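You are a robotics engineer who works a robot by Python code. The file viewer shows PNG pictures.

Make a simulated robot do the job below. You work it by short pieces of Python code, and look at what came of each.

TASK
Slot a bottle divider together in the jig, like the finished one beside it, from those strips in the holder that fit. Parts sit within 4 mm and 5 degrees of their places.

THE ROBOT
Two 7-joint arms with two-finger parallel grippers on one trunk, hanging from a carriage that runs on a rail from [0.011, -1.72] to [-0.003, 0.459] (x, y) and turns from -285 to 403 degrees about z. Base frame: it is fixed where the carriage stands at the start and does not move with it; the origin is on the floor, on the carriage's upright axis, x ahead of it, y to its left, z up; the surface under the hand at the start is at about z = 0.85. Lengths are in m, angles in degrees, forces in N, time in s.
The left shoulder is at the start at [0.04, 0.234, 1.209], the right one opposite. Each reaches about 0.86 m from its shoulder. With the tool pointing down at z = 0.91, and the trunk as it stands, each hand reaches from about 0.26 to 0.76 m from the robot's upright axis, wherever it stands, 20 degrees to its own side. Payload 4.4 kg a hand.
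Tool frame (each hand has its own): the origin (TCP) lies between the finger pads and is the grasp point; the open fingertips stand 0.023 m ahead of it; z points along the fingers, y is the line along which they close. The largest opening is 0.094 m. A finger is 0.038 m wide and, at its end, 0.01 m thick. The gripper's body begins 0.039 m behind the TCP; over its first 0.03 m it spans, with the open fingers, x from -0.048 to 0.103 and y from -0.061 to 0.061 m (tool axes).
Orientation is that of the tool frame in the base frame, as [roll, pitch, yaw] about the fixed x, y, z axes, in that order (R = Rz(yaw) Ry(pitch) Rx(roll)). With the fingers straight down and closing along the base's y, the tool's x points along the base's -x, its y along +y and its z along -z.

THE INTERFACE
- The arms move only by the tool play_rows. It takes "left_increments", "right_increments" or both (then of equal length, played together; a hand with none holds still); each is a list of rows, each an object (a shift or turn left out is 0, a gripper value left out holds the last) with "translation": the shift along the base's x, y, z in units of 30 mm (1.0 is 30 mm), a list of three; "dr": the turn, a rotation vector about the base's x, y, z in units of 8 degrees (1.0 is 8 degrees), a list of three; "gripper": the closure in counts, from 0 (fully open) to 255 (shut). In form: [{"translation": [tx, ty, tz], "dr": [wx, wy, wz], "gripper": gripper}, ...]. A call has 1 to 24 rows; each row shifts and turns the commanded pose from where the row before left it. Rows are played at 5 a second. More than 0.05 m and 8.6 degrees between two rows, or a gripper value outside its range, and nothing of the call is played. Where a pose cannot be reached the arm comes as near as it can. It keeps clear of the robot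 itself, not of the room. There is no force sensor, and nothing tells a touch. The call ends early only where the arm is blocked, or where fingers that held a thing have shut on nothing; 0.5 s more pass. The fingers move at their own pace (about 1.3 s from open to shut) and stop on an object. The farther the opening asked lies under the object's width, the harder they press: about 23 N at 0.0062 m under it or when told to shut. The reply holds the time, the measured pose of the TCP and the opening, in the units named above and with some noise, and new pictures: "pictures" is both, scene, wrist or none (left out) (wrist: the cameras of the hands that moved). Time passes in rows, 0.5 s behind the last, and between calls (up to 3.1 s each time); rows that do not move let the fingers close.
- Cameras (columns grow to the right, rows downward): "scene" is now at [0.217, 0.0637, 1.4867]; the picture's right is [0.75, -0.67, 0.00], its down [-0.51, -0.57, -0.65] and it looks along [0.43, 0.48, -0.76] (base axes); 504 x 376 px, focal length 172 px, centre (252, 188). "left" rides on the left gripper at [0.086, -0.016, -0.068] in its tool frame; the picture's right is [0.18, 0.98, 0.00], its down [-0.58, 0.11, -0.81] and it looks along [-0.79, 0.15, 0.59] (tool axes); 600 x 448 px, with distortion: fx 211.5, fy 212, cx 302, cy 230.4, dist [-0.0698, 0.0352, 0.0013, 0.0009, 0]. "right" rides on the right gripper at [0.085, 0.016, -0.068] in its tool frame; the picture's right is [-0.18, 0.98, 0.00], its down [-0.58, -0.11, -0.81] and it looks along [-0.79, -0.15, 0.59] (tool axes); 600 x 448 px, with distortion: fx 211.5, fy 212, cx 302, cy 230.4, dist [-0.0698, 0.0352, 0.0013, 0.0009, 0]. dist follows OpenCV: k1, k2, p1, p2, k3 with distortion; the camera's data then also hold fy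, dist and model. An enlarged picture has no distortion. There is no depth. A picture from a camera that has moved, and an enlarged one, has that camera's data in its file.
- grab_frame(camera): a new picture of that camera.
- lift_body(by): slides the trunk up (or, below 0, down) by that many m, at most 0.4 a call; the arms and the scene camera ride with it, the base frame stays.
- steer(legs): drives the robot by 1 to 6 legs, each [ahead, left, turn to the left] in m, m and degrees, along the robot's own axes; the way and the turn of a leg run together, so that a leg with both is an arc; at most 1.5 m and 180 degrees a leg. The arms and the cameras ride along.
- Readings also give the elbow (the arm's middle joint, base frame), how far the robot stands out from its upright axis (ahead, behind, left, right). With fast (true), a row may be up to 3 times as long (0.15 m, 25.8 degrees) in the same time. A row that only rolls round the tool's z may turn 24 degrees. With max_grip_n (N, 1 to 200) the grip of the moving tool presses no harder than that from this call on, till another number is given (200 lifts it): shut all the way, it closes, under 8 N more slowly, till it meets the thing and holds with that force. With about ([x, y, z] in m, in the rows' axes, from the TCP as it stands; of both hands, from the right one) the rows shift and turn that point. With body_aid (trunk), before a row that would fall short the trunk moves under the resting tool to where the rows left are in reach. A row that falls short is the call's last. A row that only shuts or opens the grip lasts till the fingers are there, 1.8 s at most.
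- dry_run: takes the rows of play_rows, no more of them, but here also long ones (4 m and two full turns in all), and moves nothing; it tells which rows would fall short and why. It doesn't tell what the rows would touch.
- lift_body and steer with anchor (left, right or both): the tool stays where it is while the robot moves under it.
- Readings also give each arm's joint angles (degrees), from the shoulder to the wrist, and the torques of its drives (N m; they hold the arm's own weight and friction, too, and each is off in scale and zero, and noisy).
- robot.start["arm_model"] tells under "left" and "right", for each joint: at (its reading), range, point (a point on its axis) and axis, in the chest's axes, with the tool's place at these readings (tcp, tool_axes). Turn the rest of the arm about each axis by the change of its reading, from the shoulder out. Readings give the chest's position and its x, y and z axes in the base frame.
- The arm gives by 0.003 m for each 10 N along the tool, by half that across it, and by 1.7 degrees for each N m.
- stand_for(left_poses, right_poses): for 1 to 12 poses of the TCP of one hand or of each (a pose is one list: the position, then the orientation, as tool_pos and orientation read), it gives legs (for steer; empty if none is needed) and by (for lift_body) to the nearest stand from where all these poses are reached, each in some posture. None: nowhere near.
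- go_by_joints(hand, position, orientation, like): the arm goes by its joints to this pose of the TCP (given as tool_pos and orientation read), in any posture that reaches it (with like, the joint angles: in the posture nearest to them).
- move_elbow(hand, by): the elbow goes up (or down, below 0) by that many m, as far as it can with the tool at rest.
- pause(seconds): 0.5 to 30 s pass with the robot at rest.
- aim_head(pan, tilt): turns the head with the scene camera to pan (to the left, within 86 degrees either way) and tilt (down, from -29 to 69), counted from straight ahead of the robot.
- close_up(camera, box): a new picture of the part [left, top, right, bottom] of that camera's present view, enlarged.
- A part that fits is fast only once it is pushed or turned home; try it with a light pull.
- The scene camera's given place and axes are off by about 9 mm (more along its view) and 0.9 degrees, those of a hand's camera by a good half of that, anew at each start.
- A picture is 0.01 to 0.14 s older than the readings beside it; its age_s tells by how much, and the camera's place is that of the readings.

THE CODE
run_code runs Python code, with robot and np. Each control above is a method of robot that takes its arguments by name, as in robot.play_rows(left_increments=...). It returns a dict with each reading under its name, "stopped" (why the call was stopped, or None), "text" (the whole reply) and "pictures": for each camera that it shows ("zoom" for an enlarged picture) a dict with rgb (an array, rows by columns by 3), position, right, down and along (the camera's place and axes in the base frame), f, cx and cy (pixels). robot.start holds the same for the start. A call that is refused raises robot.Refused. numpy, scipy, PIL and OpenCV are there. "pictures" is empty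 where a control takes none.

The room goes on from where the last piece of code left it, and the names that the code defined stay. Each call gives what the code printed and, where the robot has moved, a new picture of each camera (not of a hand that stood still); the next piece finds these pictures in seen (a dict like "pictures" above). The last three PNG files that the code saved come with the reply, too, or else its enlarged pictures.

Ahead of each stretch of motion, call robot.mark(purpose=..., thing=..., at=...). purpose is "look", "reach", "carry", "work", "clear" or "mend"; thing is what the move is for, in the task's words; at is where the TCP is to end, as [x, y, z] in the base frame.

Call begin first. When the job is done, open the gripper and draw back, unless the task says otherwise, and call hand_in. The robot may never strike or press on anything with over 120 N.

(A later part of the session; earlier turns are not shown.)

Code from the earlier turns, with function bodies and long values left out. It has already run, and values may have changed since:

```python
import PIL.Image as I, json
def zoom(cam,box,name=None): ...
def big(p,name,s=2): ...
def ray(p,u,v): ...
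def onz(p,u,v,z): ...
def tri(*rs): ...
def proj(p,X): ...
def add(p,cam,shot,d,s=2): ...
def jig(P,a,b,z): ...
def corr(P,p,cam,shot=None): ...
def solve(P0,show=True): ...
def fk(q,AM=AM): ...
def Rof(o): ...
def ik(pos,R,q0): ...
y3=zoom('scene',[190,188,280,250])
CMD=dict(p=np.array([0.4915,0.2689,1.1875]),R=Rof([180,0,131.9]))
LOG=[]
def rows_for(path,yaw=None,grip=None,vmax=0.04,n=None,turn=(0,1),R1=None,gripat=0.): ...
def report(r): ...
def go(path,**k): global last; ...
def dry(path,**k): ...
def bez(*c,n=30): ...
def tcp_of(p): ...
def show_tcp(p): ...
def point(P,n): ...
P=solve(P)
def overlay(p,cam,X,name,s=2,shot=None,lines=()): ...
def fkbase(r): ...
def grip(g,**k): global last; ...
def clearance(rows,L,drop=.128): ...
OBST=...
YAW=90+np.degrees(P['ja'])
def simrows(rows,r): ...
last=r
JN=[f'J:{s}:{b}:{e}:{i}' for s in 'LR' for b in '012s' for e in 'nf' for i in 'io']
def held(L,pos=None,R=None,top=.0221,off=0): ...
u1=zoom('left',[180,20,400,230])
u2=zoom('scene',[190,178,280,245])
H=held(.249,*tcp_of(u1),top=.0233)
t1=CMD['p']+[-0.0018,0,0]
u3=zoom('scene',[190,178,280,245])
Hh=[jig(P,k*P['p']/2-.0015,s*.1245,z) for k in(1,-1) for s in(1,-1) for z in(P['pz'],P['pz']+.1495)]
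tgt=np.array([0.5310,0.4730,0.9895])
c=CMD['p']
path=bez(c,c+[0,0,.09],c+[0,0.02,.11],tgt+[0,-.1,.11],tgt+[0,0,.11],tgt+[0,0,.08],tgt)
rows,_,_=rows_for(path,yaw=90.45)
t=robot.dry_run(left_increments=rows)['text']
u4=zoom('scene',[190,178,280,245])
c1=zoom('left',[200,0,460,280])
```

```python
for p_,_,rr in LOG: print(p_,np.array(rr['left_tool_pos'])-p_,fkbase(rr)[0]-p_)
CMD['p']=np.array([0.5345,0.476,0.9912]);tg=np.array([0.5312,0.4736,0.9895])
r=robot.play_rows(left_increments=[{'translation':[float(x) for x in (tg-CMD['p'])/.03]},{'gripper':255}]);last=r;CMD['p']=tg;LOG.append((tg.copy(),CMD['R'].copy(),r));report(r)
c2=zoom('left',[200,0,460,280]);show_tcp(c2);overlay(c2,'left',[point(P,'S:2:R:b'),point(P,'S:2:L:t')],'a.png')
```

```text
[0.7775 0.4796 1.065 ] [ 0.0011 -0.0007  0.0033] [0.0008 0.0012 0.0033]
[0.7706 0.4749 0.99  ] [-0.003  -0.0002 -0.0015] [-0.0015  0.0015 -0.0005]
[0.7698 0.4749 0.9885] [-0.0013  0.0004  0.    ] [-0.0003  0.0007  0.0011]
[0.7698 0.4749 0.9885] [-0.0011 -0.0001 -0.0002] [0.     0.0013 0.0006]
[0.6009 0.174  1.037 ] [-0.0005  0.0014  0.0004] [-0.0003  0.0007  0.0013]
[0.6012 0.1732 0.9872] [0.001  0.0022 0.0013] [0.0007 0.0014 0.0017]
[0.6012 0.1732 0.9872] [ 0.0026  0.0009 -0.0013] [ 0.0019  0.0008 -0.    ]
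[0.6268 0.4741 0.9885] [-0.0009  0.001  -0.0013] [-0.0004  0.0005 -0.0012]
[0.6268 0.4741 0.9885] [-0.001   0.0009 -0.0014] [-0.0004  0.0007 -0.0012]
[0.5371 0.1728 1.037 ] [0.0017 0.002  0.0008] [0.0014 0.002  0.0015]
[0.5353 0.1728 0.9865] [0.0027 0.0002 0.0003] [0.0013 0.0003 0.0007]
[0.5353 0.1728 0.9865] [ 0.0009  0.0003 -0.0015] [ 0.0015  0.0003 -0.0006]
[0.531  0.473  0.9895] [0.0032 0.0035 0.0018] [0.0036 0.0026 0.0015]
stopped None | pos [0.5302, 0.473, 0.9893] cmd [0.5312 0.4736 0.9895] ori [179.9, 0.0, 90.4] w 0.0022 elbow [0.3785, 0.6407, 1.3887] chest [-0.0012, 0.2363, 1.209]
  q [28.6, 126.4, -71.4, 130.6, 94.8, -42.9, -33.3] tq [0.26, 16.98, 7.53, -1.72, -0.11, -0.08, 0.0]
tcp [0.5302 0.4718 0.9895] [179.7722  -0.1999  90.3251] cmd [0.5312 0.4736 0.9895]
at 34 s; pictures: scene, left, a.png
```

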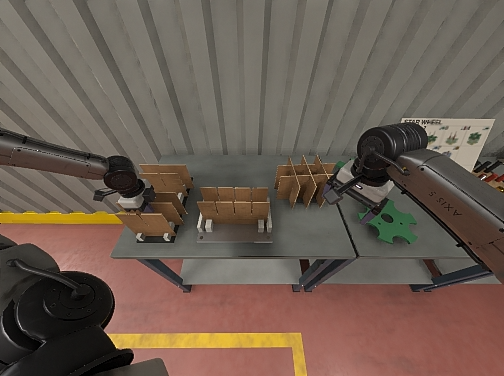

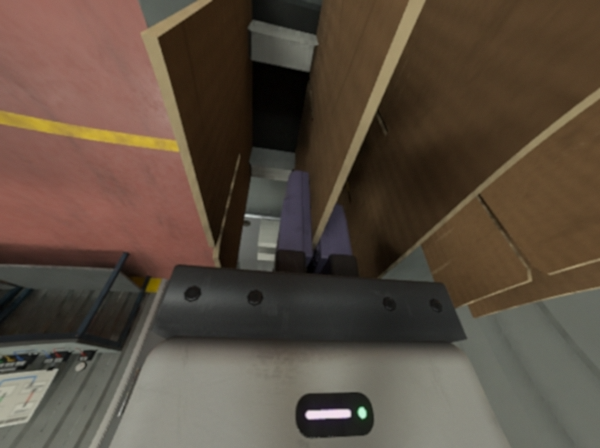

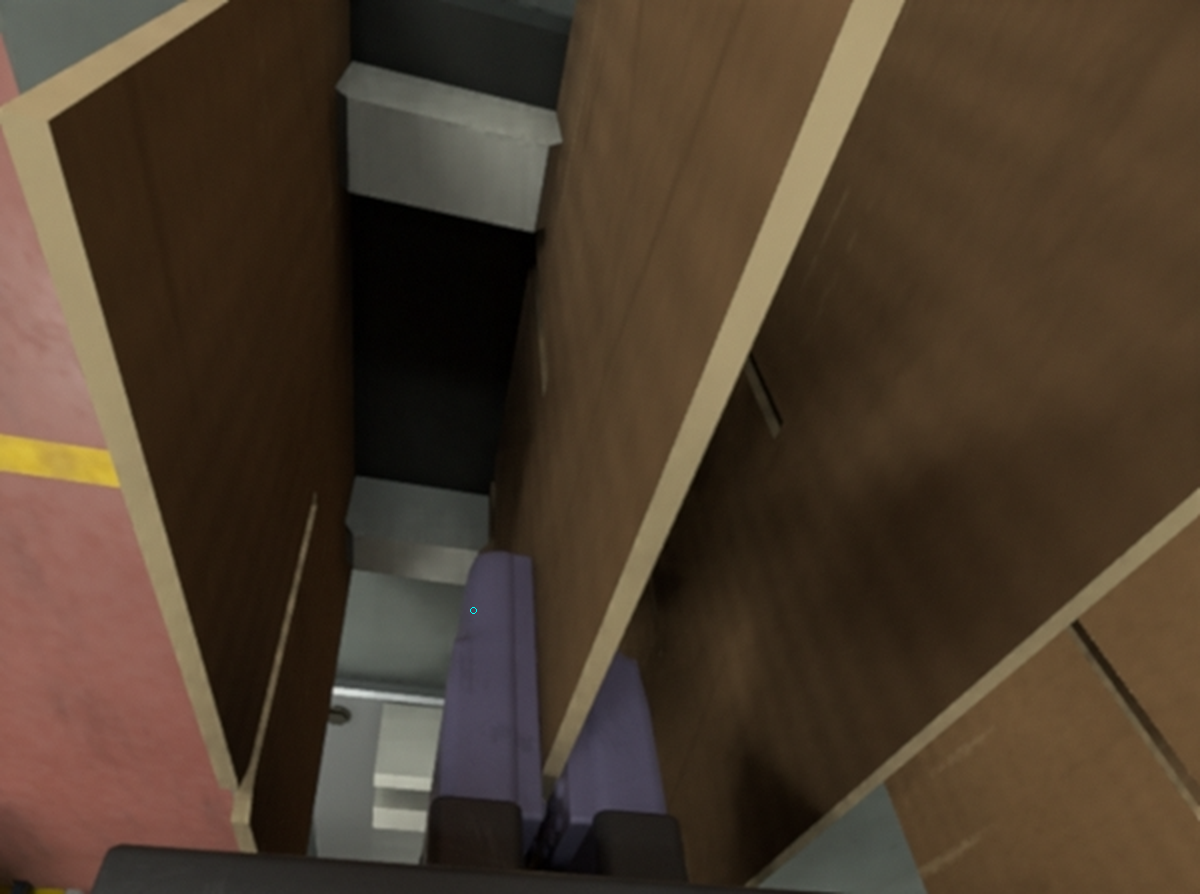

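```python
q=corr(P,y3,'scene',1);SC={k:q[k] for k in('position','right','down','along')}
def sc(p): return {**p,**SC}
S={}
for n,(u,v) in dict(fL=(301,109.5),fM=(494.5,110.5),fR=(688.5,112),nL=(279.5,270),nM=(488,270.5),nR=(695.5,271.5)).items():
    S[n]=onz(sc(u4),u/2,v/2,P['zt']);print(n,S[n])
CMD['p']=np.array([0.5305,0.4728,0.9894])
OBST.pop(2);OBST['long2']=([.533,.049,.85],[.543,.299,1.011])
tgt=(S['fM']+S['nM'])/2;tgt[2]=1.148;tgt[0]+=.0007;print(tgt)
a=CMD['p']+[0,0,.10]
path=[a]+bez(a,a+[0,0,.09],a+[0,-.02,.09],tgt+[0,0.03,.03],tgt+[0,0,.03],tgt)
KW=dict(yaw=YAW+90,n=24,turn=(.35,.96))
rows,_,_=rows_for(path,**KW);clearance(rows,.19);print(max(np.linalg.norm(x['dr']) for x in rows)*8,robot.dry_run(left_increments=rows)['text'])
```

```text
fL [0.601  0.2372 1.0106]
fM [0.6014 0.1744 1.0106]
fR [0.6017 0.1113 1.0106]
nL [0.537  0.2351 1.0106]
nM [0.5376 0.172  1.0106]
nR [0.5379 0.1089 1.0106]
[0.5702 0.1732 1.148 ]
[0.53  0.473 0.992] 90.4 0.038 1
[0.53  0.473 0.999] 90.4 0.038 1
[0.53  0.473 1.01 ] 90.4 0.038 1
[0.53  0.473 1.027] 90.4 0.038 1
[0.53  0.473 1.048] 90.4 0.038 1
[0.53  0.473 1.073] 90.4 0.038 1
[0.531 0.473 1.097] 90.4 0.038 1
[0.531 0.47  1.122] 90.4 0.038 1
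[0.532 0.459 1.144] 90.4 0.038 3
[0.535 0.439 1.158] 96.8 0.034 3
[0.538 0.416 1.165] 104.7 0.034 1
[0.541 0.392 1.17 ] 112.6 0.033 1
[0.545 0.367 1.173] 120.4 0.034 long1
[0.548 0.343 1.174] 128.3 0.035 1
[0.551 0.318 1.175] 136.2 0.036 long1
[0.555 0.294 1.175] 144.0 0.036 long1
[0.558 0.269 1.175] 151.9 0.036 long1
[0.562 0.245 1.174] 159.8 0.035 long1
[0.565 0.22  1.172] 167.6 0.033 long1
[0.567 0.2   1.169] 174.3 0.03 long1
[0.569 0.184 1.164] 179.6 0.025 long1
[0.57  0.175 1.157] -179.6 0.018 long1
[0.57  0.173 1.15 ] -179.6 0.011 long1
[0.57  0.173 1.148] -179.6 0.009 long1
7.867973043565377 every row is in reach
at 34 s; pictures: scene
```

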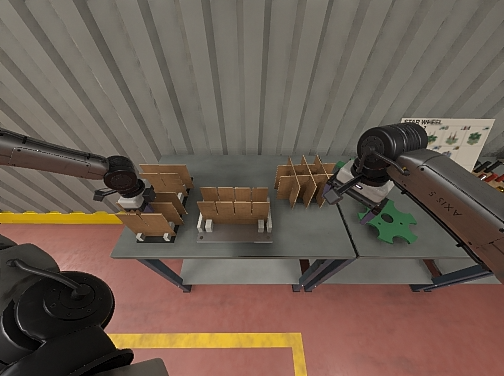

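```python
robot.mark(purpose='carry',thing='first cross strip to the middle slots',at=[tgt[0],tgt[1],.989])
r=go(path,**KW)
def lookcross(k,off=.0009,top=.0212):
    global k1,k2
    k1=zoom('left',[220,20,400,200]); show_tcp(k1);print('fk',fkbase(last))
    c=proj(seen['scene'],(S['f'+k]+S['n'+k])/2)[0]
    k2=zoom('scene',[int(c[0]-42),int(c[1]-33),int(c[0]+42),int(c[1]+30)])
    M=[S[e+k]+[0,s*.0047,0] for e in 'fn' for s in(1,-1)]
    pos,R=tcp_of(k1)
    B=[pos+R@np.array([off+x,-.0015,.1495-top]) for x in(-.0935,-.0362,-.0268,.0268,.0362,.0935)]
    overlay(k1,'left',M+B,'a.png');overlay(k2,'scene',M+B,'b.png',shot=1)
lookcross('M')
```

```text
stopped None | pos [0.5697, 0.1723, 1.146] cmd [0.5702 0.1732 1.148 ] ori [-179.8, -0.2, -179.7] w 0.002 elbow [0.4804, 0.4629, 1.4343] chest [-0.0013, 0.2363, 1.2089]
  q [-20.2, 131.6, 12.3, 115.5, 122.6, -63.9, 78.2] tq [9.91, 12.36, 9.75, -6.09, 0.06, -0.12, -0.03]
tcp [0.5713 0.1729 1.1456] [-179.918    -0.3155 -179.7862] cmd [0.5702 0.1732 1.148 ]
fk (array([0.5698, 0.1721, 1.1469]), array([-179.8211,   -0.172 , -179.7904]))
at 39 s; pictures: scene, left, a.png, b.png
```

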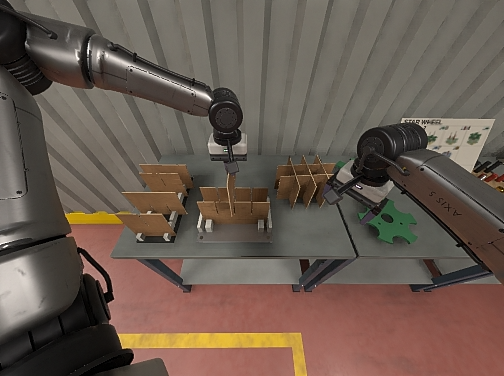

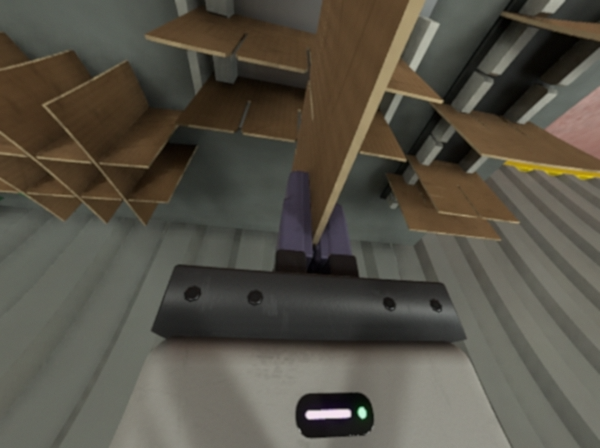

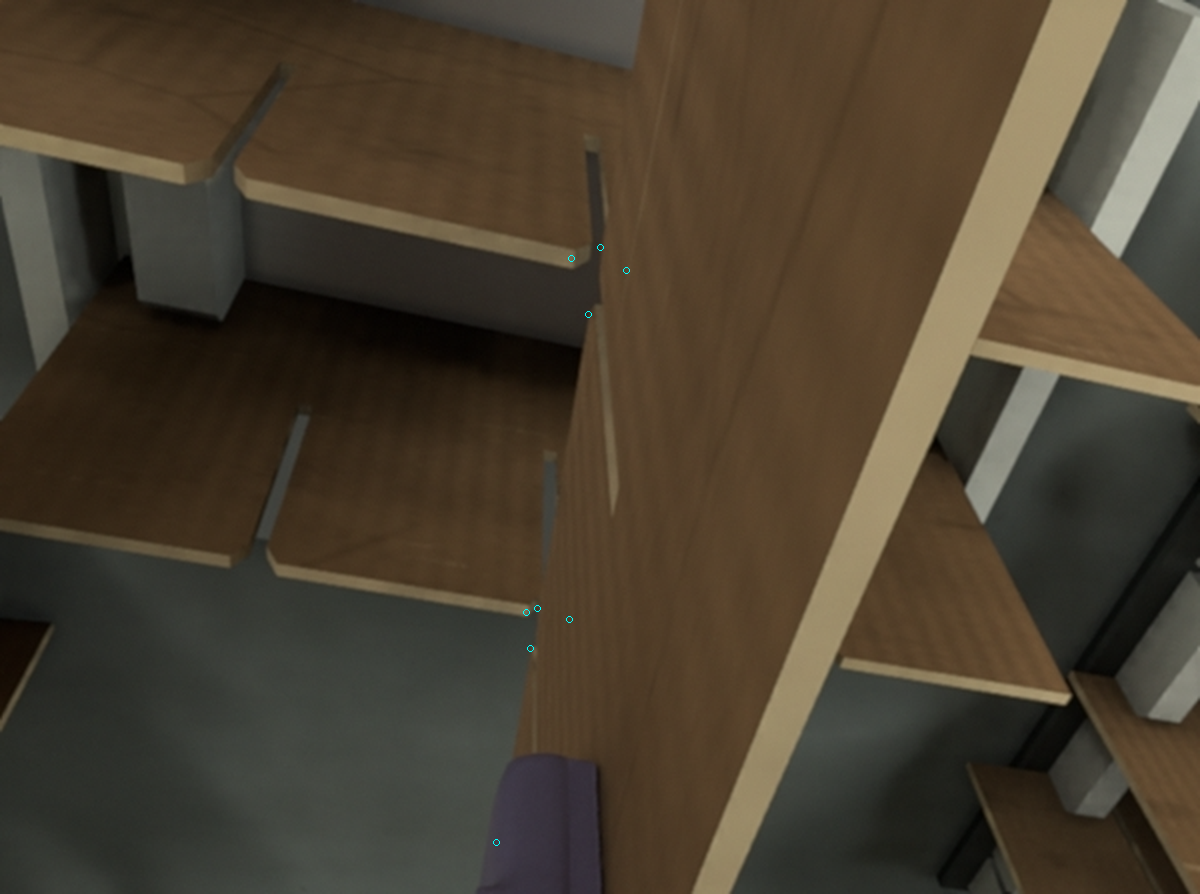

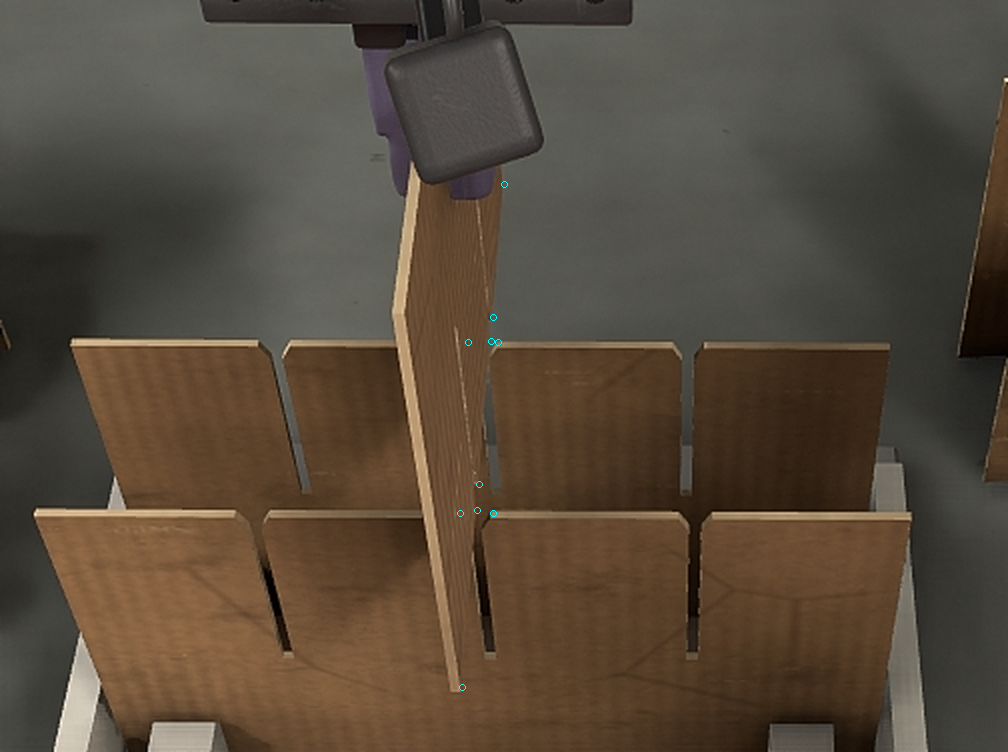

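```python
print(onz(sc(k2),456/2,691/2,1.0178))
CMD['p']=np.array([0.5703,0.1726,1.146])
t1=np.array([0.5703,0.1726,1.055])
r=go([t1],n=11)
lookcross('M')
```

```text
[0.4754 0.172  1.0178]
stopped None | pos [0.5666, 0.1719, 1.0547] cmd [0.5703 0.1726 1.055 ] ori [-179.8, -0.2, -179.8] w 0.002 elbow [0.5089, 0.4321, 1.4086] chest [-0.0012, 0.2363, 1.2091]
  q [-31.3, 131.3, 10.3, 118.2, 113.5, -51.8, 83.8] tq [10.36, 11.12, 8.7, -3.81, -0.14, 0.07, 0.02]
tcp [0.5684 0.1721 1.054 ] [-179.8479   -0.329  -179.8717] cmd [0.5703 0.1726 1.055 ]
fk (array([0.568 , 0.1719, 1.0551]), array([-179.774 ,   -0.2612, -179.6943]))
at 41 s; pictures: scene, left, a.png, b.png
```

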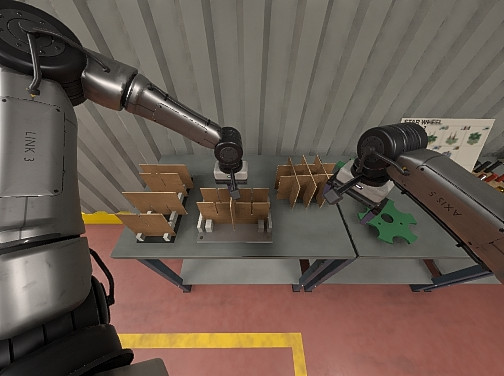

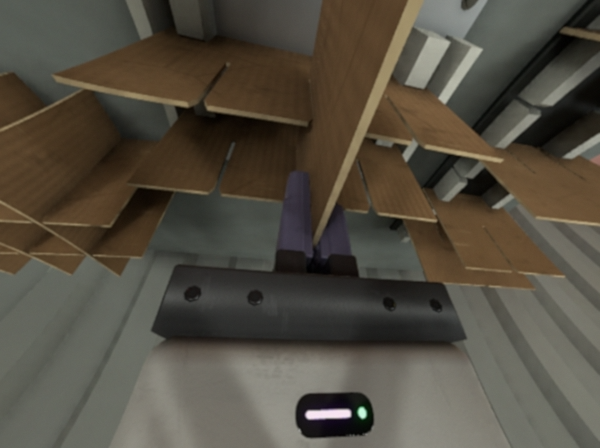

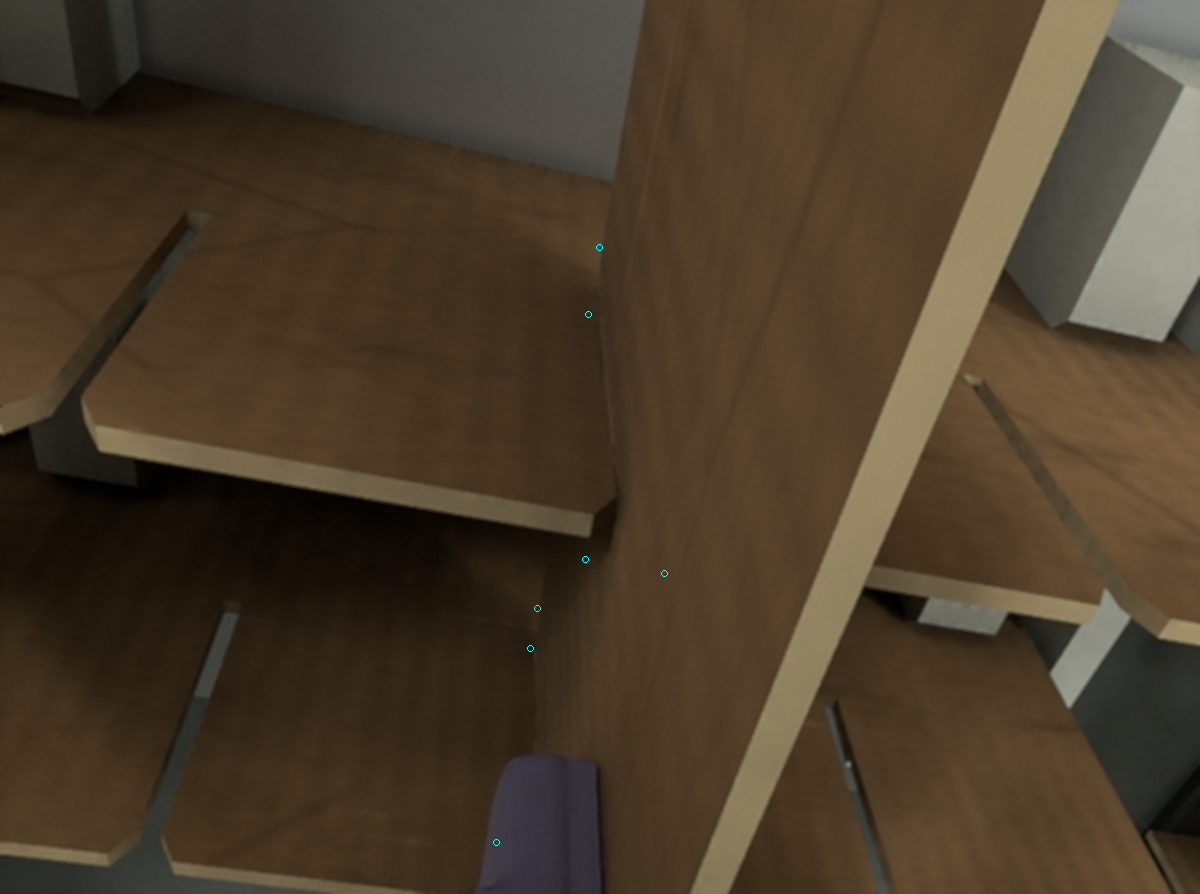

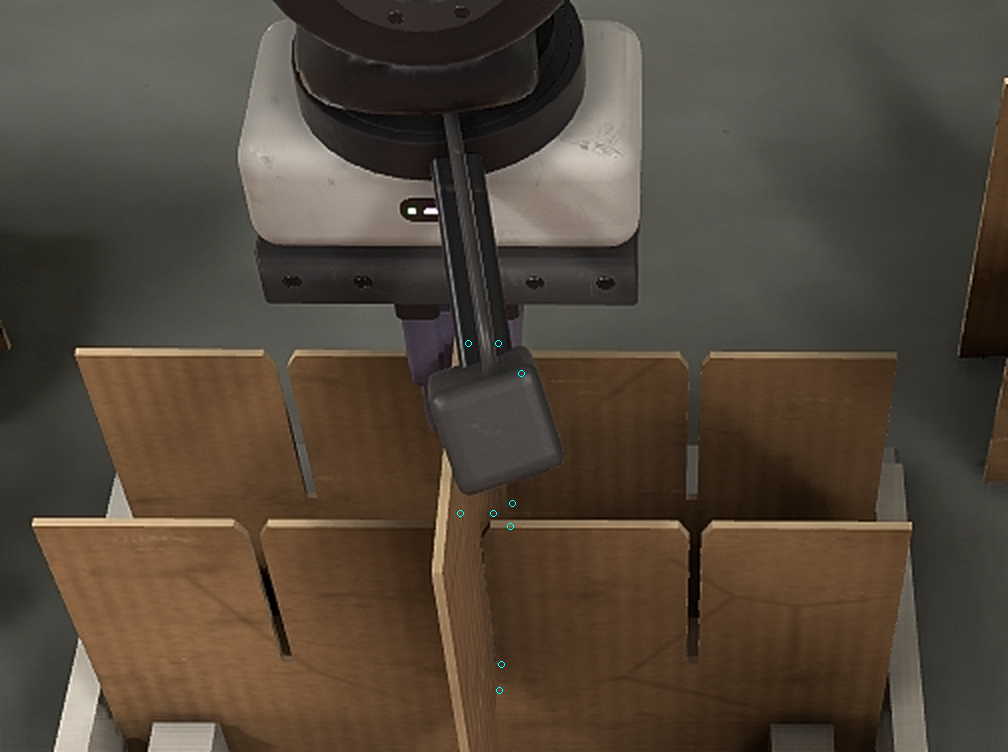

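```python
CMD['p']=np.array([0.5678,0.1720,1.0546])
t1=np.array([0.5703,0.1726,.9872])
robot.mark(purpose='work',thing='press the first cross strip home',at=list(t1))
r=go([t1+[0,0,.05],t1],n=9)
lookcross('M')
```

```text
stopped None | pos [0.57, 0.1731, 0.99] cmd [0.5703 0.1726 0.9872] ori [-179.9, -0.4, -179.8] w 0.002 elbow [0.5337, 0.402, 1.3792] chest [-0.001, 0.2363, 1.2091]
  q [-41.5, 132.1, 10.2, 116.8, 107.2, -43.8, 87.4] tq [11.34, 9.26, 8.39, -3.34, 0.07, -0.19, -0.04]
tcp [0.5721 0.1719 0.9886] [-179.9405   -0.4872 -179.7725] cmd [0.5703 0.1726 0.9872]
fk (array([0.5714, 0.1724, 0.9895]), array([-179.8835,   -0.3795, -179.7189]))
at 44 s; pictures: scene, left, a.png, b.png
```

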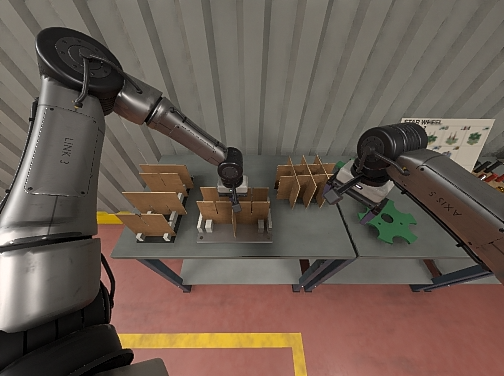

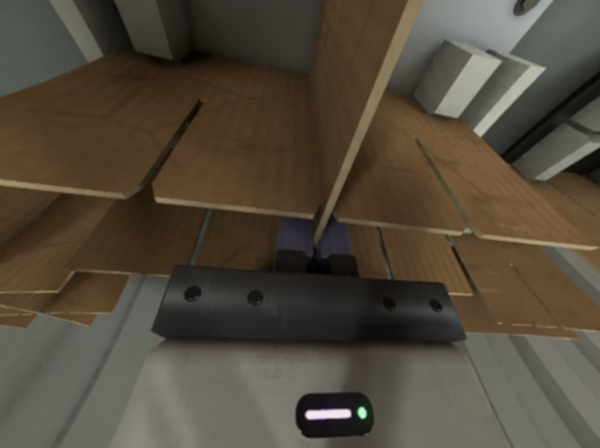

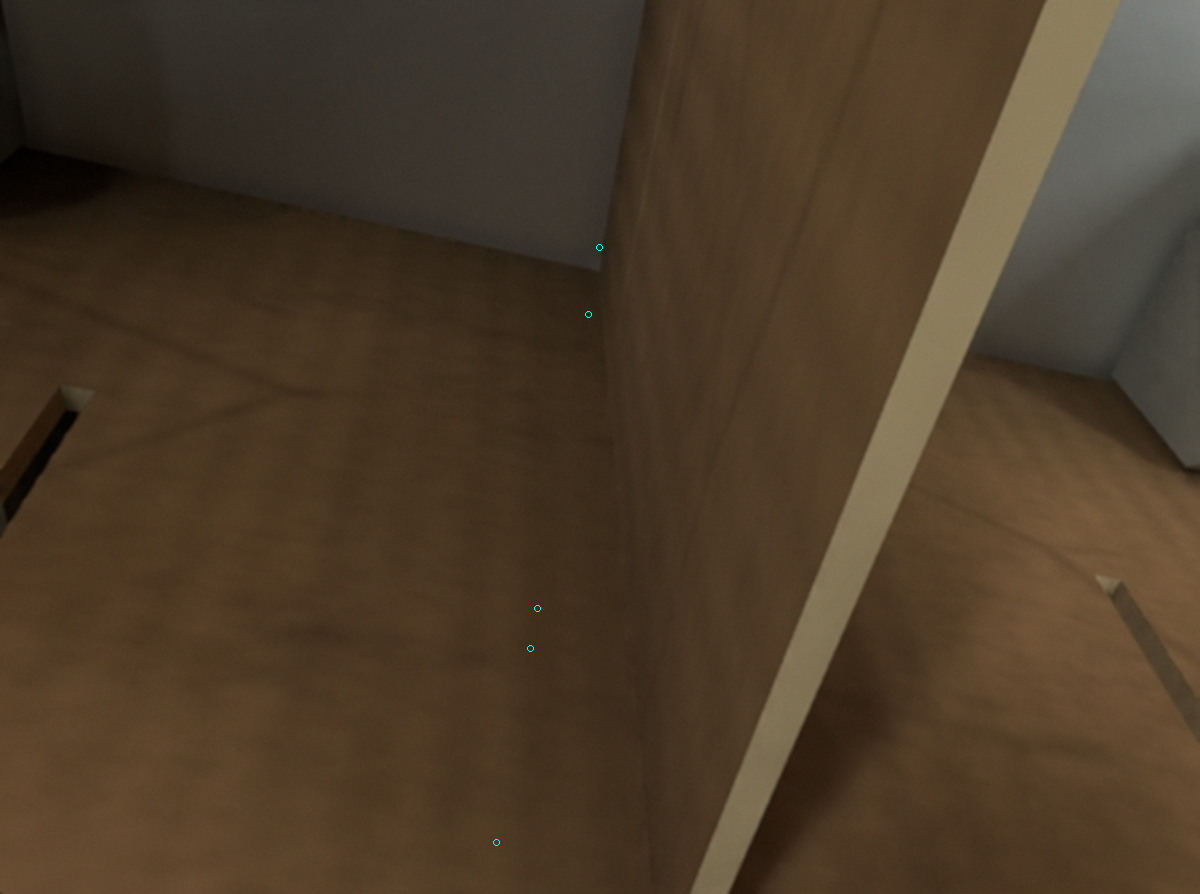

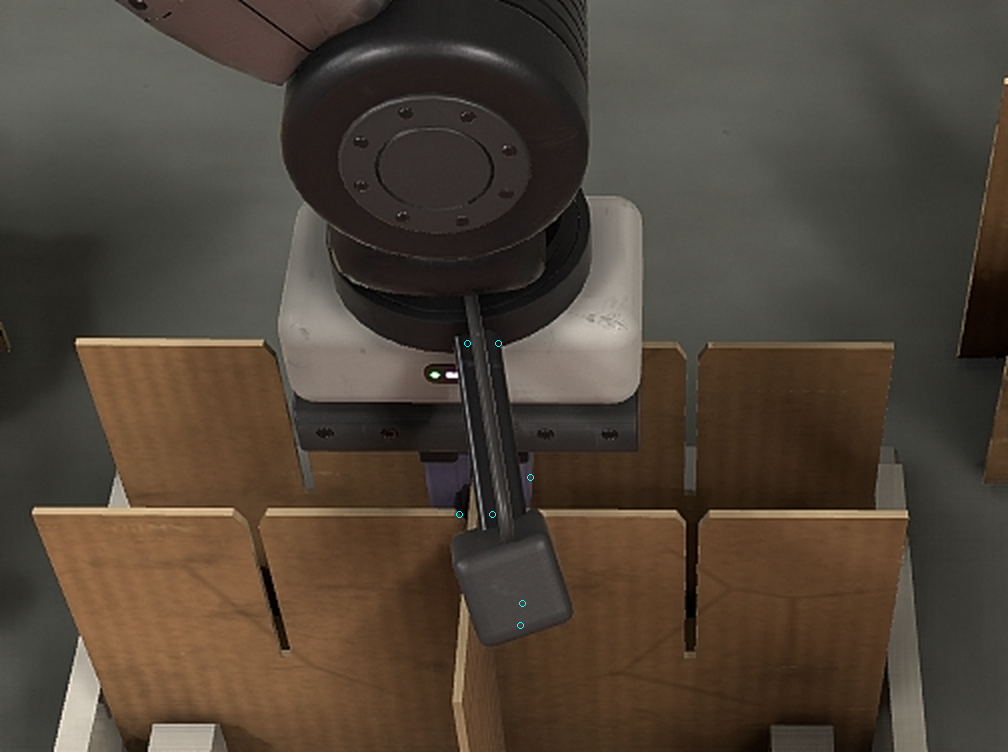

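```python
f0=zoom('left',[270,180,380,260]);s0_=zoom('scene',[190,178,280,245])
robot.mark(purpose='work',thing='press the first cross strip home and check it with a light pull',at=[.570,.1726,.9895])
r=go([CMD['p']+[-.0005,0,-.0035]],n=2)
f1=zoom('left',[270,180,380,260])
r=go([CMD['p']+[0,0,.0105]],n=3)
f2=zoom('left',[270,180,380,260]);s2_=zoom('scene',[190,178,280,245])
I.fromarray(np.hstack([f0['rgb'],f1['rgb'],f2['rgb']])).save('a.png')
I.fromarray(np.hstack([s0_['rgb'],s2_['rgb']])).resize((1764,658),I.LANCZOS).save('b.png')
```

```text
stopped None | pos [0.57, 0.173, 0.9899] cmd [0.5698 0.1726 0.9837] ori [-179.8, -0.4, -179.8] w 0.002 elbow [0.532, 0.4033, 1.3768] chest [-0.0002, 0.2364, 1.2096]
  q [-41.6, 132.1, 10.3, 116.9, 107.1, -43.7, 87.6] tq [8.6, 8.27, 4.62, -2.13, -0.46, 0.14, 0.02]
stopped None | pos [0.5712, 0.1727, 0.995] cmd [0.5698 0.1726 0.9942] ori [-179.9, -0.2, -179.7] w 0.002 elbow [0.5291, 0.4058, 1.3849] chest [-0.0019, 0.2363, 1.2081]
  q [-40.4, 132.0, 10.2, 117.1, 107.5, -44.5, 87.3] tq [11.16, 9.93, 8.49, -3.06, 0.07, -0.12, -0.04]
at 45 s; pictures: scene, left, a.png, b.png
```

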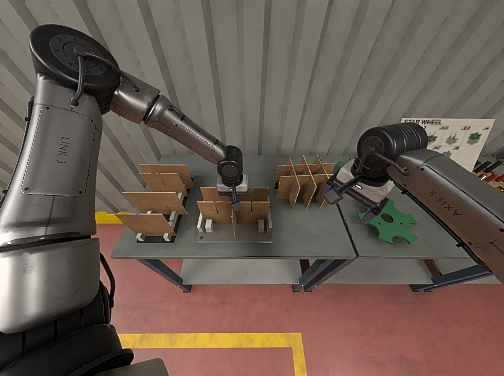

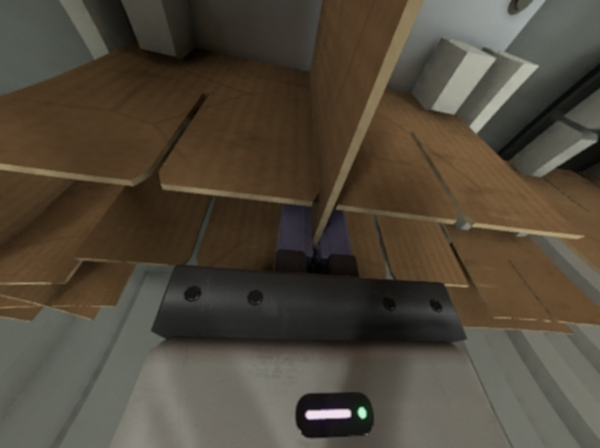

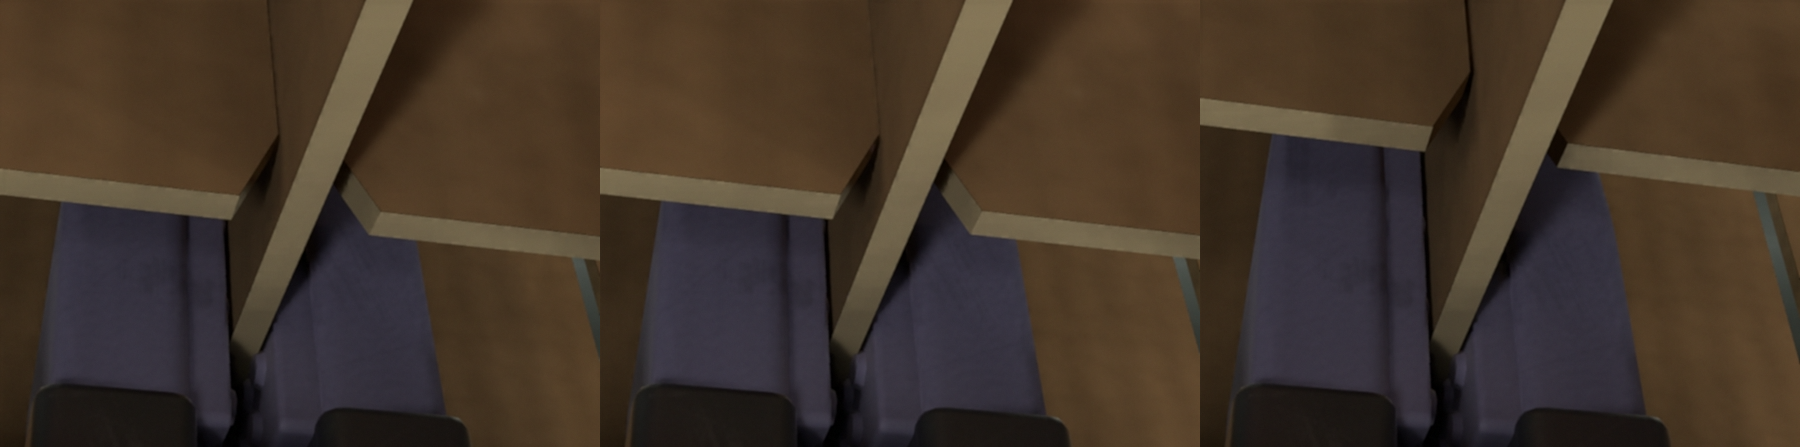

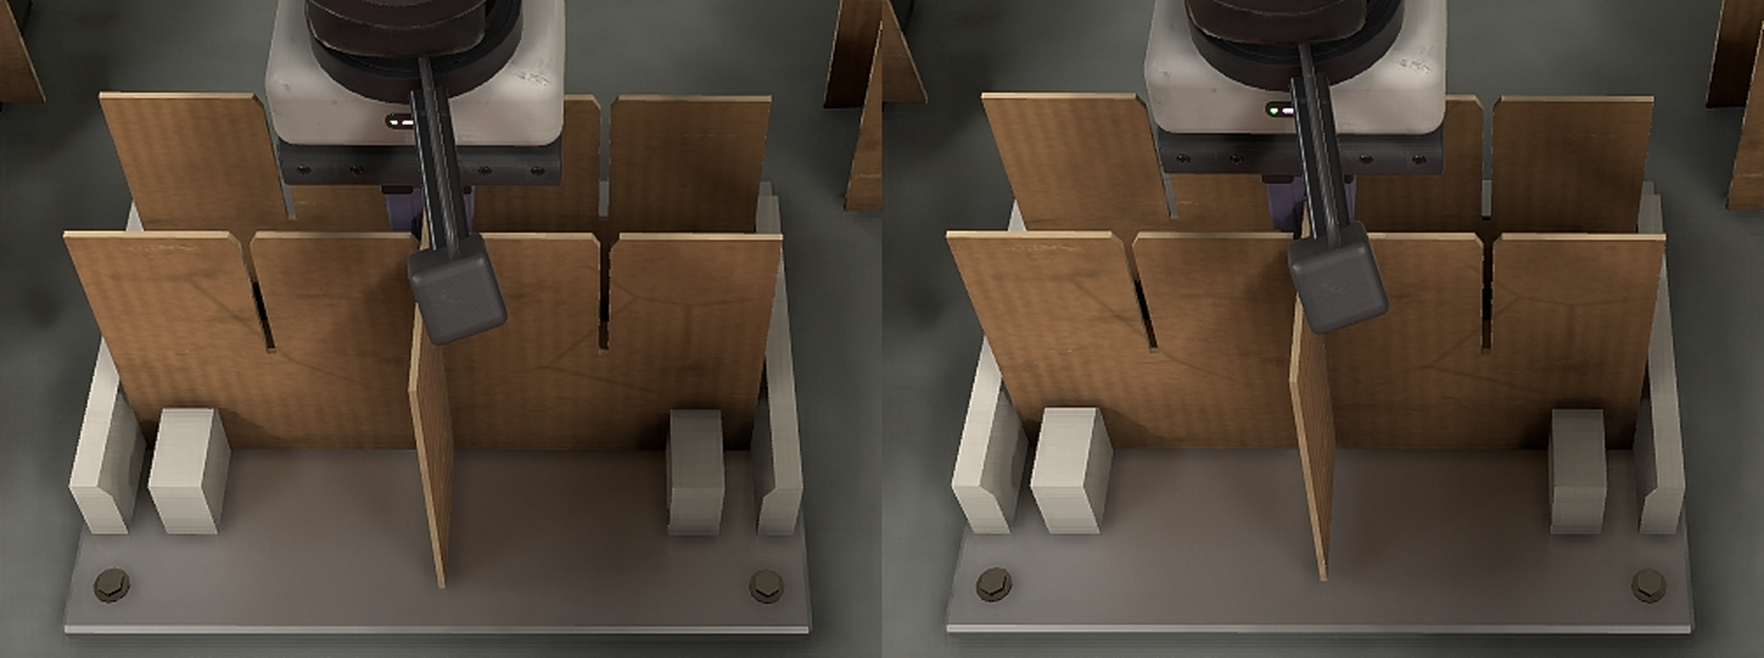

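```python
robot.mark(purpose='work',thing='press the first cross strip home',at=[.570,.1726,.9895])
r=go([np.array([.5693,.1726,.9865])],n=3)
robot.mark(purpose='clear',thing='first cross strip in the divider',at=list(CMD['p']+[0,0,.07]))
grip(174)
def sync():
    a=np.array(last['left_tool_pos']);b=fkbase(last)[0]-[0,0,.0006];CMD['p']=(a+2*b)/3;print('sync',CMD['p'])
sync()
tgt=np.array([0.5780,0.4730,0.9895]);c=CMD['p']
path=[c+[0,0,.035]]+bez(c+[0,0,.035],c+[0,0,.10],c+[0,0.03,.11],tgt+[0,-.08,.11],tgt+[0,0,.11],tgt+[0,0,.03])+[tgt]
KW=dict(yaw=90.45,n=22,turn=(.17,.82))
rows,_,_=rows_for(path,**KW);print(np.c_[np.cumsum([x['translation'] for x in rows],0)*.03+c,np.cumsum([x['dr'][2]*8 for x in rows])])
print(robot.dry_run(left_increments=rows)['text'])
```

```text
stopped None | pos [0.5698, 0.1716, 0.9907] cmd [0.5693 0.1726 0.9865] ori [-179.7, -0.4, -179.7] w 0.002 elbow [0.5335, 0.4047, 1.3814] chest [-0.0016, 0.2364, 1.2082]
  q [-41.6, 132.1, 10.4, 116.9, 107.0, -43.8, 87.7] tq [10.5, 8.94, 8.01, -3.2, 0.07, -0.25, -0.06]
stopped None | pos [0.5687, 0.1719, 0.9883] cmd [0.5693 0.1726 0.9865] ori [-180.0, 0.2, -179.2] w 0.0299 elbow [0.5317, 0.4055, 1.3812] chest [-0.0018, 0.2363, 1.2082]
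  q [-41.6, 132.5, 10.0, 117.2, 106.3, -43.2, 88.9] tq [11.81, 10.53, 7.73, -2.79, -0.18, 0.07, 0.06]
sync [0.5691 0.1719 0.9872]
[[  0.5691   0.1719   0.9899  -0.    ]
 [  0.5691   0.1719   0.9978  -0.    ]
 [  0.5691   0.1719   1.011   -0.    ]
 [  0.5691   0.1722   1.0295  -0.    ]
 [  0.5692   0.1775   1.0525  -0.    ]
 [  0.5697   0.1949   1.0708  -5.3555]
 [  0.5705   0.2184   1.0807 -13.4145]
 [  0.5714   0.2433   1.0863 -21.4734]
 [  0.5722   0.2687   1.0897 -29.5324]
 [  0.5731   0.2942   1.0915 -37.5913]
 [  0.574    0.3198   1.0921 -45.6503]
 [  0.5748   0.3454   1.0916 -53.7092]
 [  0.5756   0.3709   1.0898 -61.7682]
 [  0.5764   0.3963   1.0865 -69.8271]
 [  0.577    0.4212   1.0806 -77.8861]
 [  0.5776   0.4447   1.0707 -85.945 ]
 [  0.5779   0.4637   1.0538 -89.9172]
 [  0.578    0.4721   1.0318 -89.9172]
 [  0.578    0.473    1.0133 -89.9172]
 [  0.578    0.473    1.0001 -89.9172]
 [  0.578    0.473    0.9921 -89.9172]
 [  0.578    0.473    0.9895 -89.9172]]
every row is in reach
at 47 s; pictures: scene, left
```

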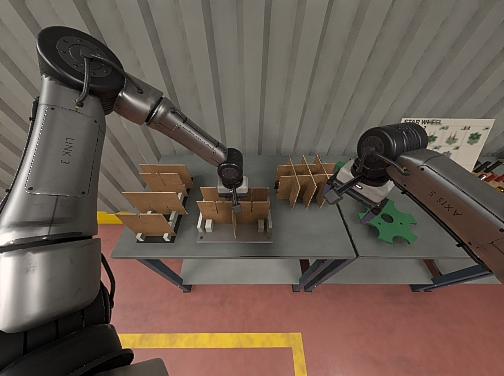

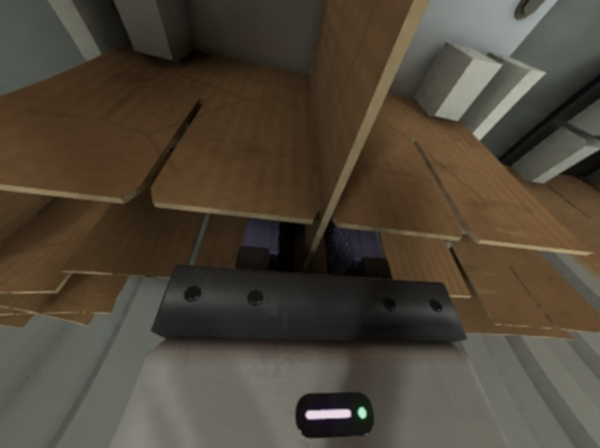

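```python
def sync():
    a=np.array(last['left_tool_pos']);b=fkbase(last)[0]-[0,0,.0006];CMD['p']=(a+2*b)/3;CMD['R']=Rof(last['left_orientation']);print('sync',CMD['p'])
sync();show_tcp(seen['left'])
robot.mark(purpose='reach',thing='second cross strip in the holder',at=list(tgt))
r=go(path,**KW);sync()
u4=zoom('scene',[190,178,280,245]);overlay(u4,'scene',Hh,'b.png',shot=1)
c1=zoom('left',[200,0,460,280]);show_tcp(c1);overlay(c1,'left',[point(P,'S:3:R:b')],'a.png')
```

```text
sync [0.5691 0.1719 0.9872]
tcp [0.5708 0.1723 0.9885] [-179.948     0.0604 -179.3248] cmd [0.5691 0.1719 0.9872]
stopped None | pos [0.5768, 0.4719, 0.9896] cmd [0.578  0.473  0.9895] ori [180.0, -0.1, 90.1] w 0.0299 elbow [0.3937, 0.6514, 1.3551] chest [-0.0011, 0.2371, 1.2096]
  q [33.7, 121.1, -70.1, 121.8, 98.2, -50.6, -38.8] tq [0.16, 17.17, 8.73, -2.36, -0.19, 0.02, -0.04]
sync [0.5775 0.4729 0.9897]
tcp [0.5782 0.4718 0.9901] [179.9549  -0.1847  90.0652] cmd [0.5775 0.4729 0.9897]
at 52 s; pictures: scene, left, b.png, a.png
```

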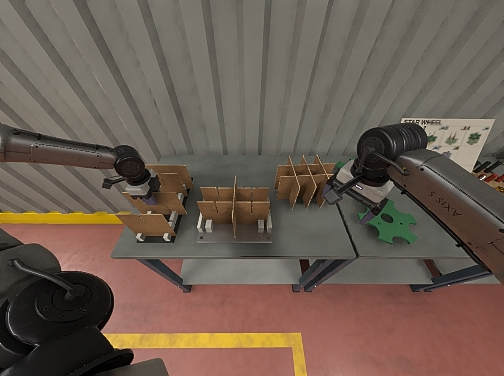

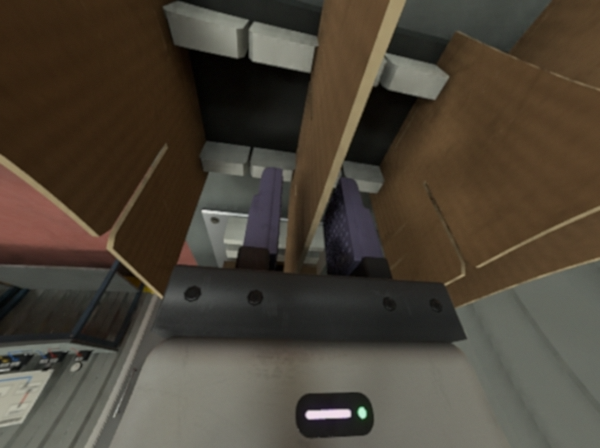

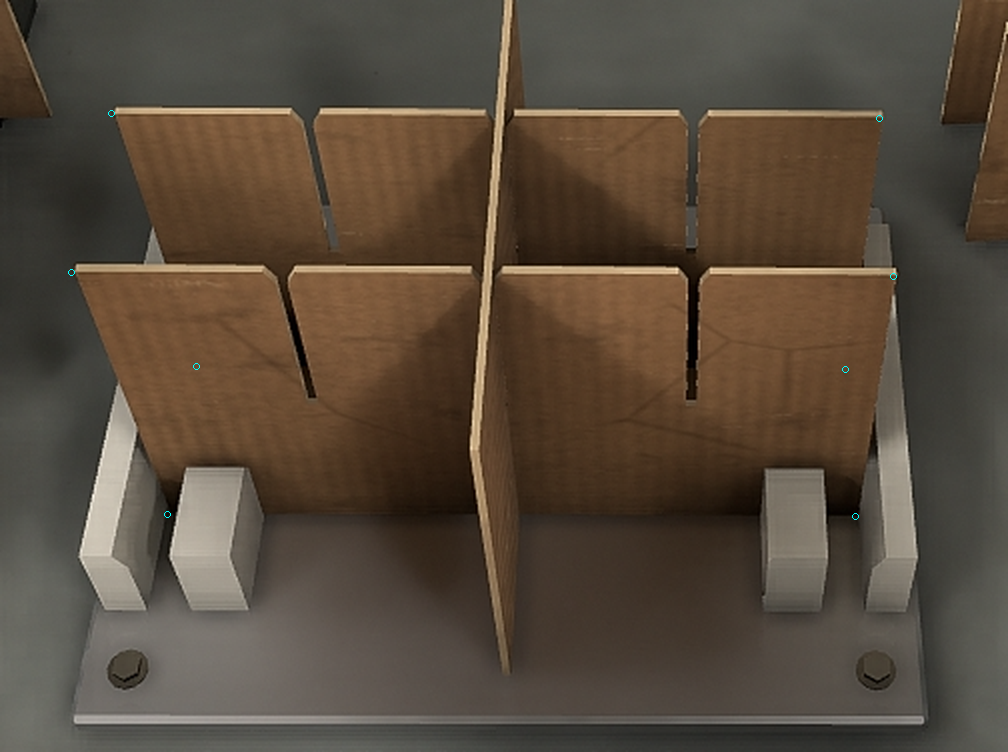

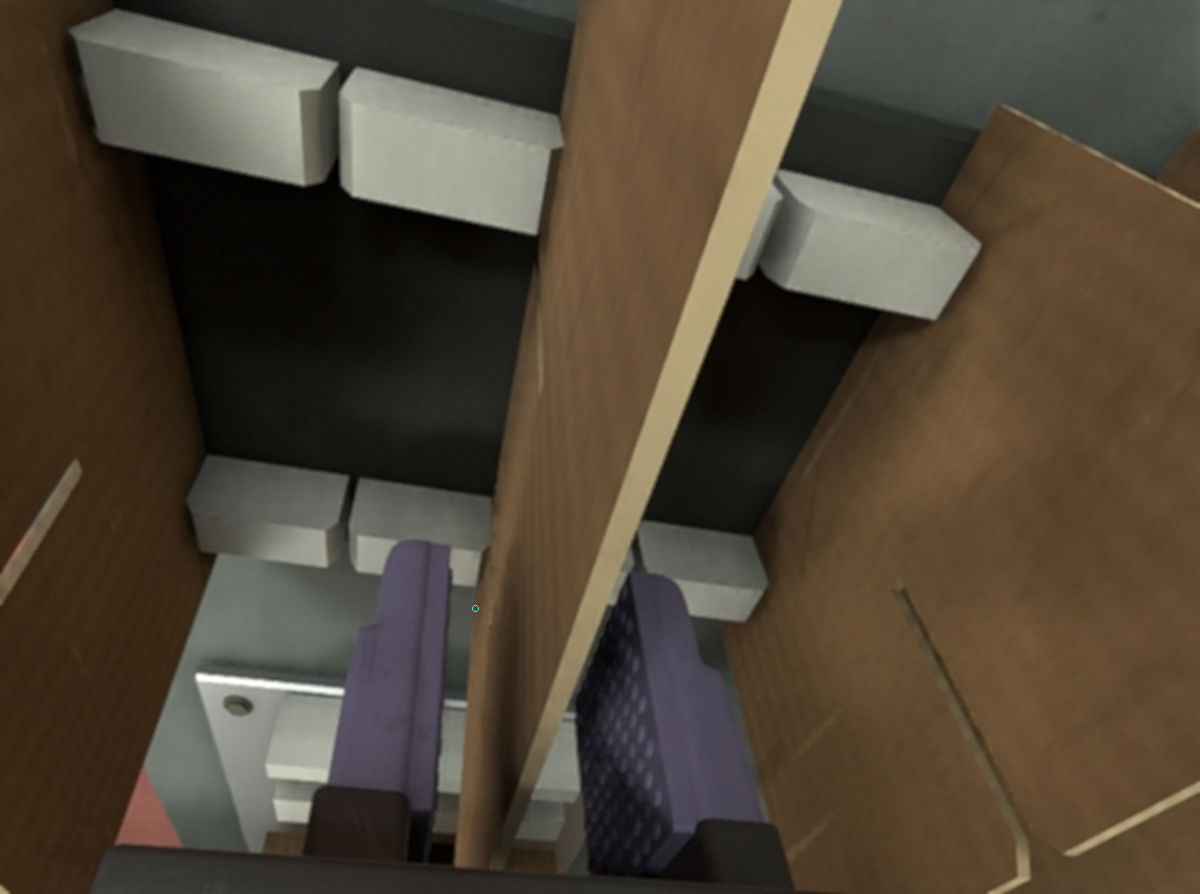

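```python
for n,(u,v) in dict(fL=(305.5,110),fM=(499,111),fR=(693,112.5),nL=(280,268.5),nM=(488,269.5),nR=(695,270.5)).items():
    S[n]=onz(sc(u4),u/2,v/2,P['zt']);print(n,S[n])
grip(255);sync()
OBST.pop(3);OBST['cross1']=([.475,.168,.85],[.665,.177,1.011])
tgt=(S['fR']+S['nR'])/2;tgt[2]=1.149;tgt[0]+=.001;print(tgt)
a=CMD['p']+[0,0,.10]
path=[a]+bez(a,a+[0,0,.09],a+[0,-.02,.09],tgt+[0,0.03,.03],tgt+[0,0,.03],tgt)
KW=dict(yaw=YAW+90.2,n=24,turn=(.32,.96))
rows,_,_=rows_for(path,**KW);clearance(rows,.19);t=robot.dry_run(left_increments=rows)['text'];print(t)
robot.mark(purpose='carry',thing='second cross strip to the right-hand slots',at=[tgt[0],tgt[1],.989])
if 'every row' in t and .001<last['left_gripper_width']<.004:
    r=go(path,**KW);sync();lookcross('R',off=.001,top=.021)
```

```text
fL [0.6008 0.2357 1.0106]
fM [0.6012 0.173  1.0106]
fR [0.6015 0.1099 1.0106]
nL [0.5376 0.2351 1.0106]
nM [0.538  0.172  1.0106]
nR [0.5383 0.1091 1.0106]
stopped None | pos [0.5773, 0.472, 0.9896] cmd [0.5775 0.4729 0.9897] ori [179.8, -0.1, 90.2] w 0.002 elbow [0.3937, 0.6514, 1.3551] chest [-0.001, 0.2373, 1.2096]
  q [33.7, 121.1, -70.0, 121.8, 98.1, -50.5, -38.7] tq [0.29, 17.73, 8.47, -1.21, -0.05, -0.18, -0.01]
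sync [0.5782 0.4727 0.99  ]
[0.5709 0.1095 1.149 ]
[0.578 0.473 0.993] 90.2 0.063 jig
[0.578 0.473 1.001] 90.2 0.063 jig
[0.578 0.473 1.014] 90.2 0.063 jig
[0.578 0.473 1.032] 90.2 0.063 jig
[0.578 0.473 1.056] 90.2 0.068 jig
[0.578 0.473 1.084] 90.2 0.081 long1
[0.578 0.472 1.112] 90.2 0.08 long1
[0.578 0.463 1.138] 90.2 0.071 long1
[0.578 0.441 1.155] 93.0 0.051 long1
[0.577 0.415 1.164] 100.5 0.033 long1
[0.576 0.387 1.169] 108.1 0.03 long1
[0.576 0.36  1.172] 115.6 0.033 long1
[0.575 0.332 1.174] 123.2 0.035 long1
[0.575 0.304 1.175] 130.7 0.036 long1
[0.574 0.276 1.176] 138.2 0.037 long1
[0.574 0.248 1.176] 145.8 0.037 long2
[0.573 0.221 1.176] 153.3 0.037 long2
[0.572 0.193 1.175] 160.8 0.036 long2
[0.572 0.165 1.173] 168.4 0.034 cross1
[0.571 0.141 1.17 ] 174.8 0.031 long2
[0.571 0.123 1.166] 179.8 0.027 long2
[0.571 0.112 1.159] -179.4 0.02 long1
[0.571 0.11  1.152] -179.4 0.013 long1
[0.571 0.109 1.149] -179.4 0.01 long1
every row is in reach
stopped None | pos [0.5707, 0.1088, 1.1499] cmd [0.5709 0.1095 1.149 ] ori [-179.7, -0.4, -179.5] w 0.0019 elbow [0.5081, 0.4122, 1.4184] chest [-0.0011, 0.2372, 1.2099]
  q [-33.3, 133.2, 27.9, 108.4, 121.4, -68.1, 83.5] tq [11.44, 9.67, 10.09, -5.25, -0.16, 0.0, 0.0]
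sync [0.5712 0.1095 1.1498]
tcp [0.5726 0.1087 1.1506] [-179.88     -0.4294 -179.5745] cmd [0.5712 0.1095 1.1498]
fk (array([0.5715, 0.1099, 1.1503]), array([-179.8065,   -0.2661, -179.5657]))
at 58 s; pictures: scene, left, a.png, b.png
```

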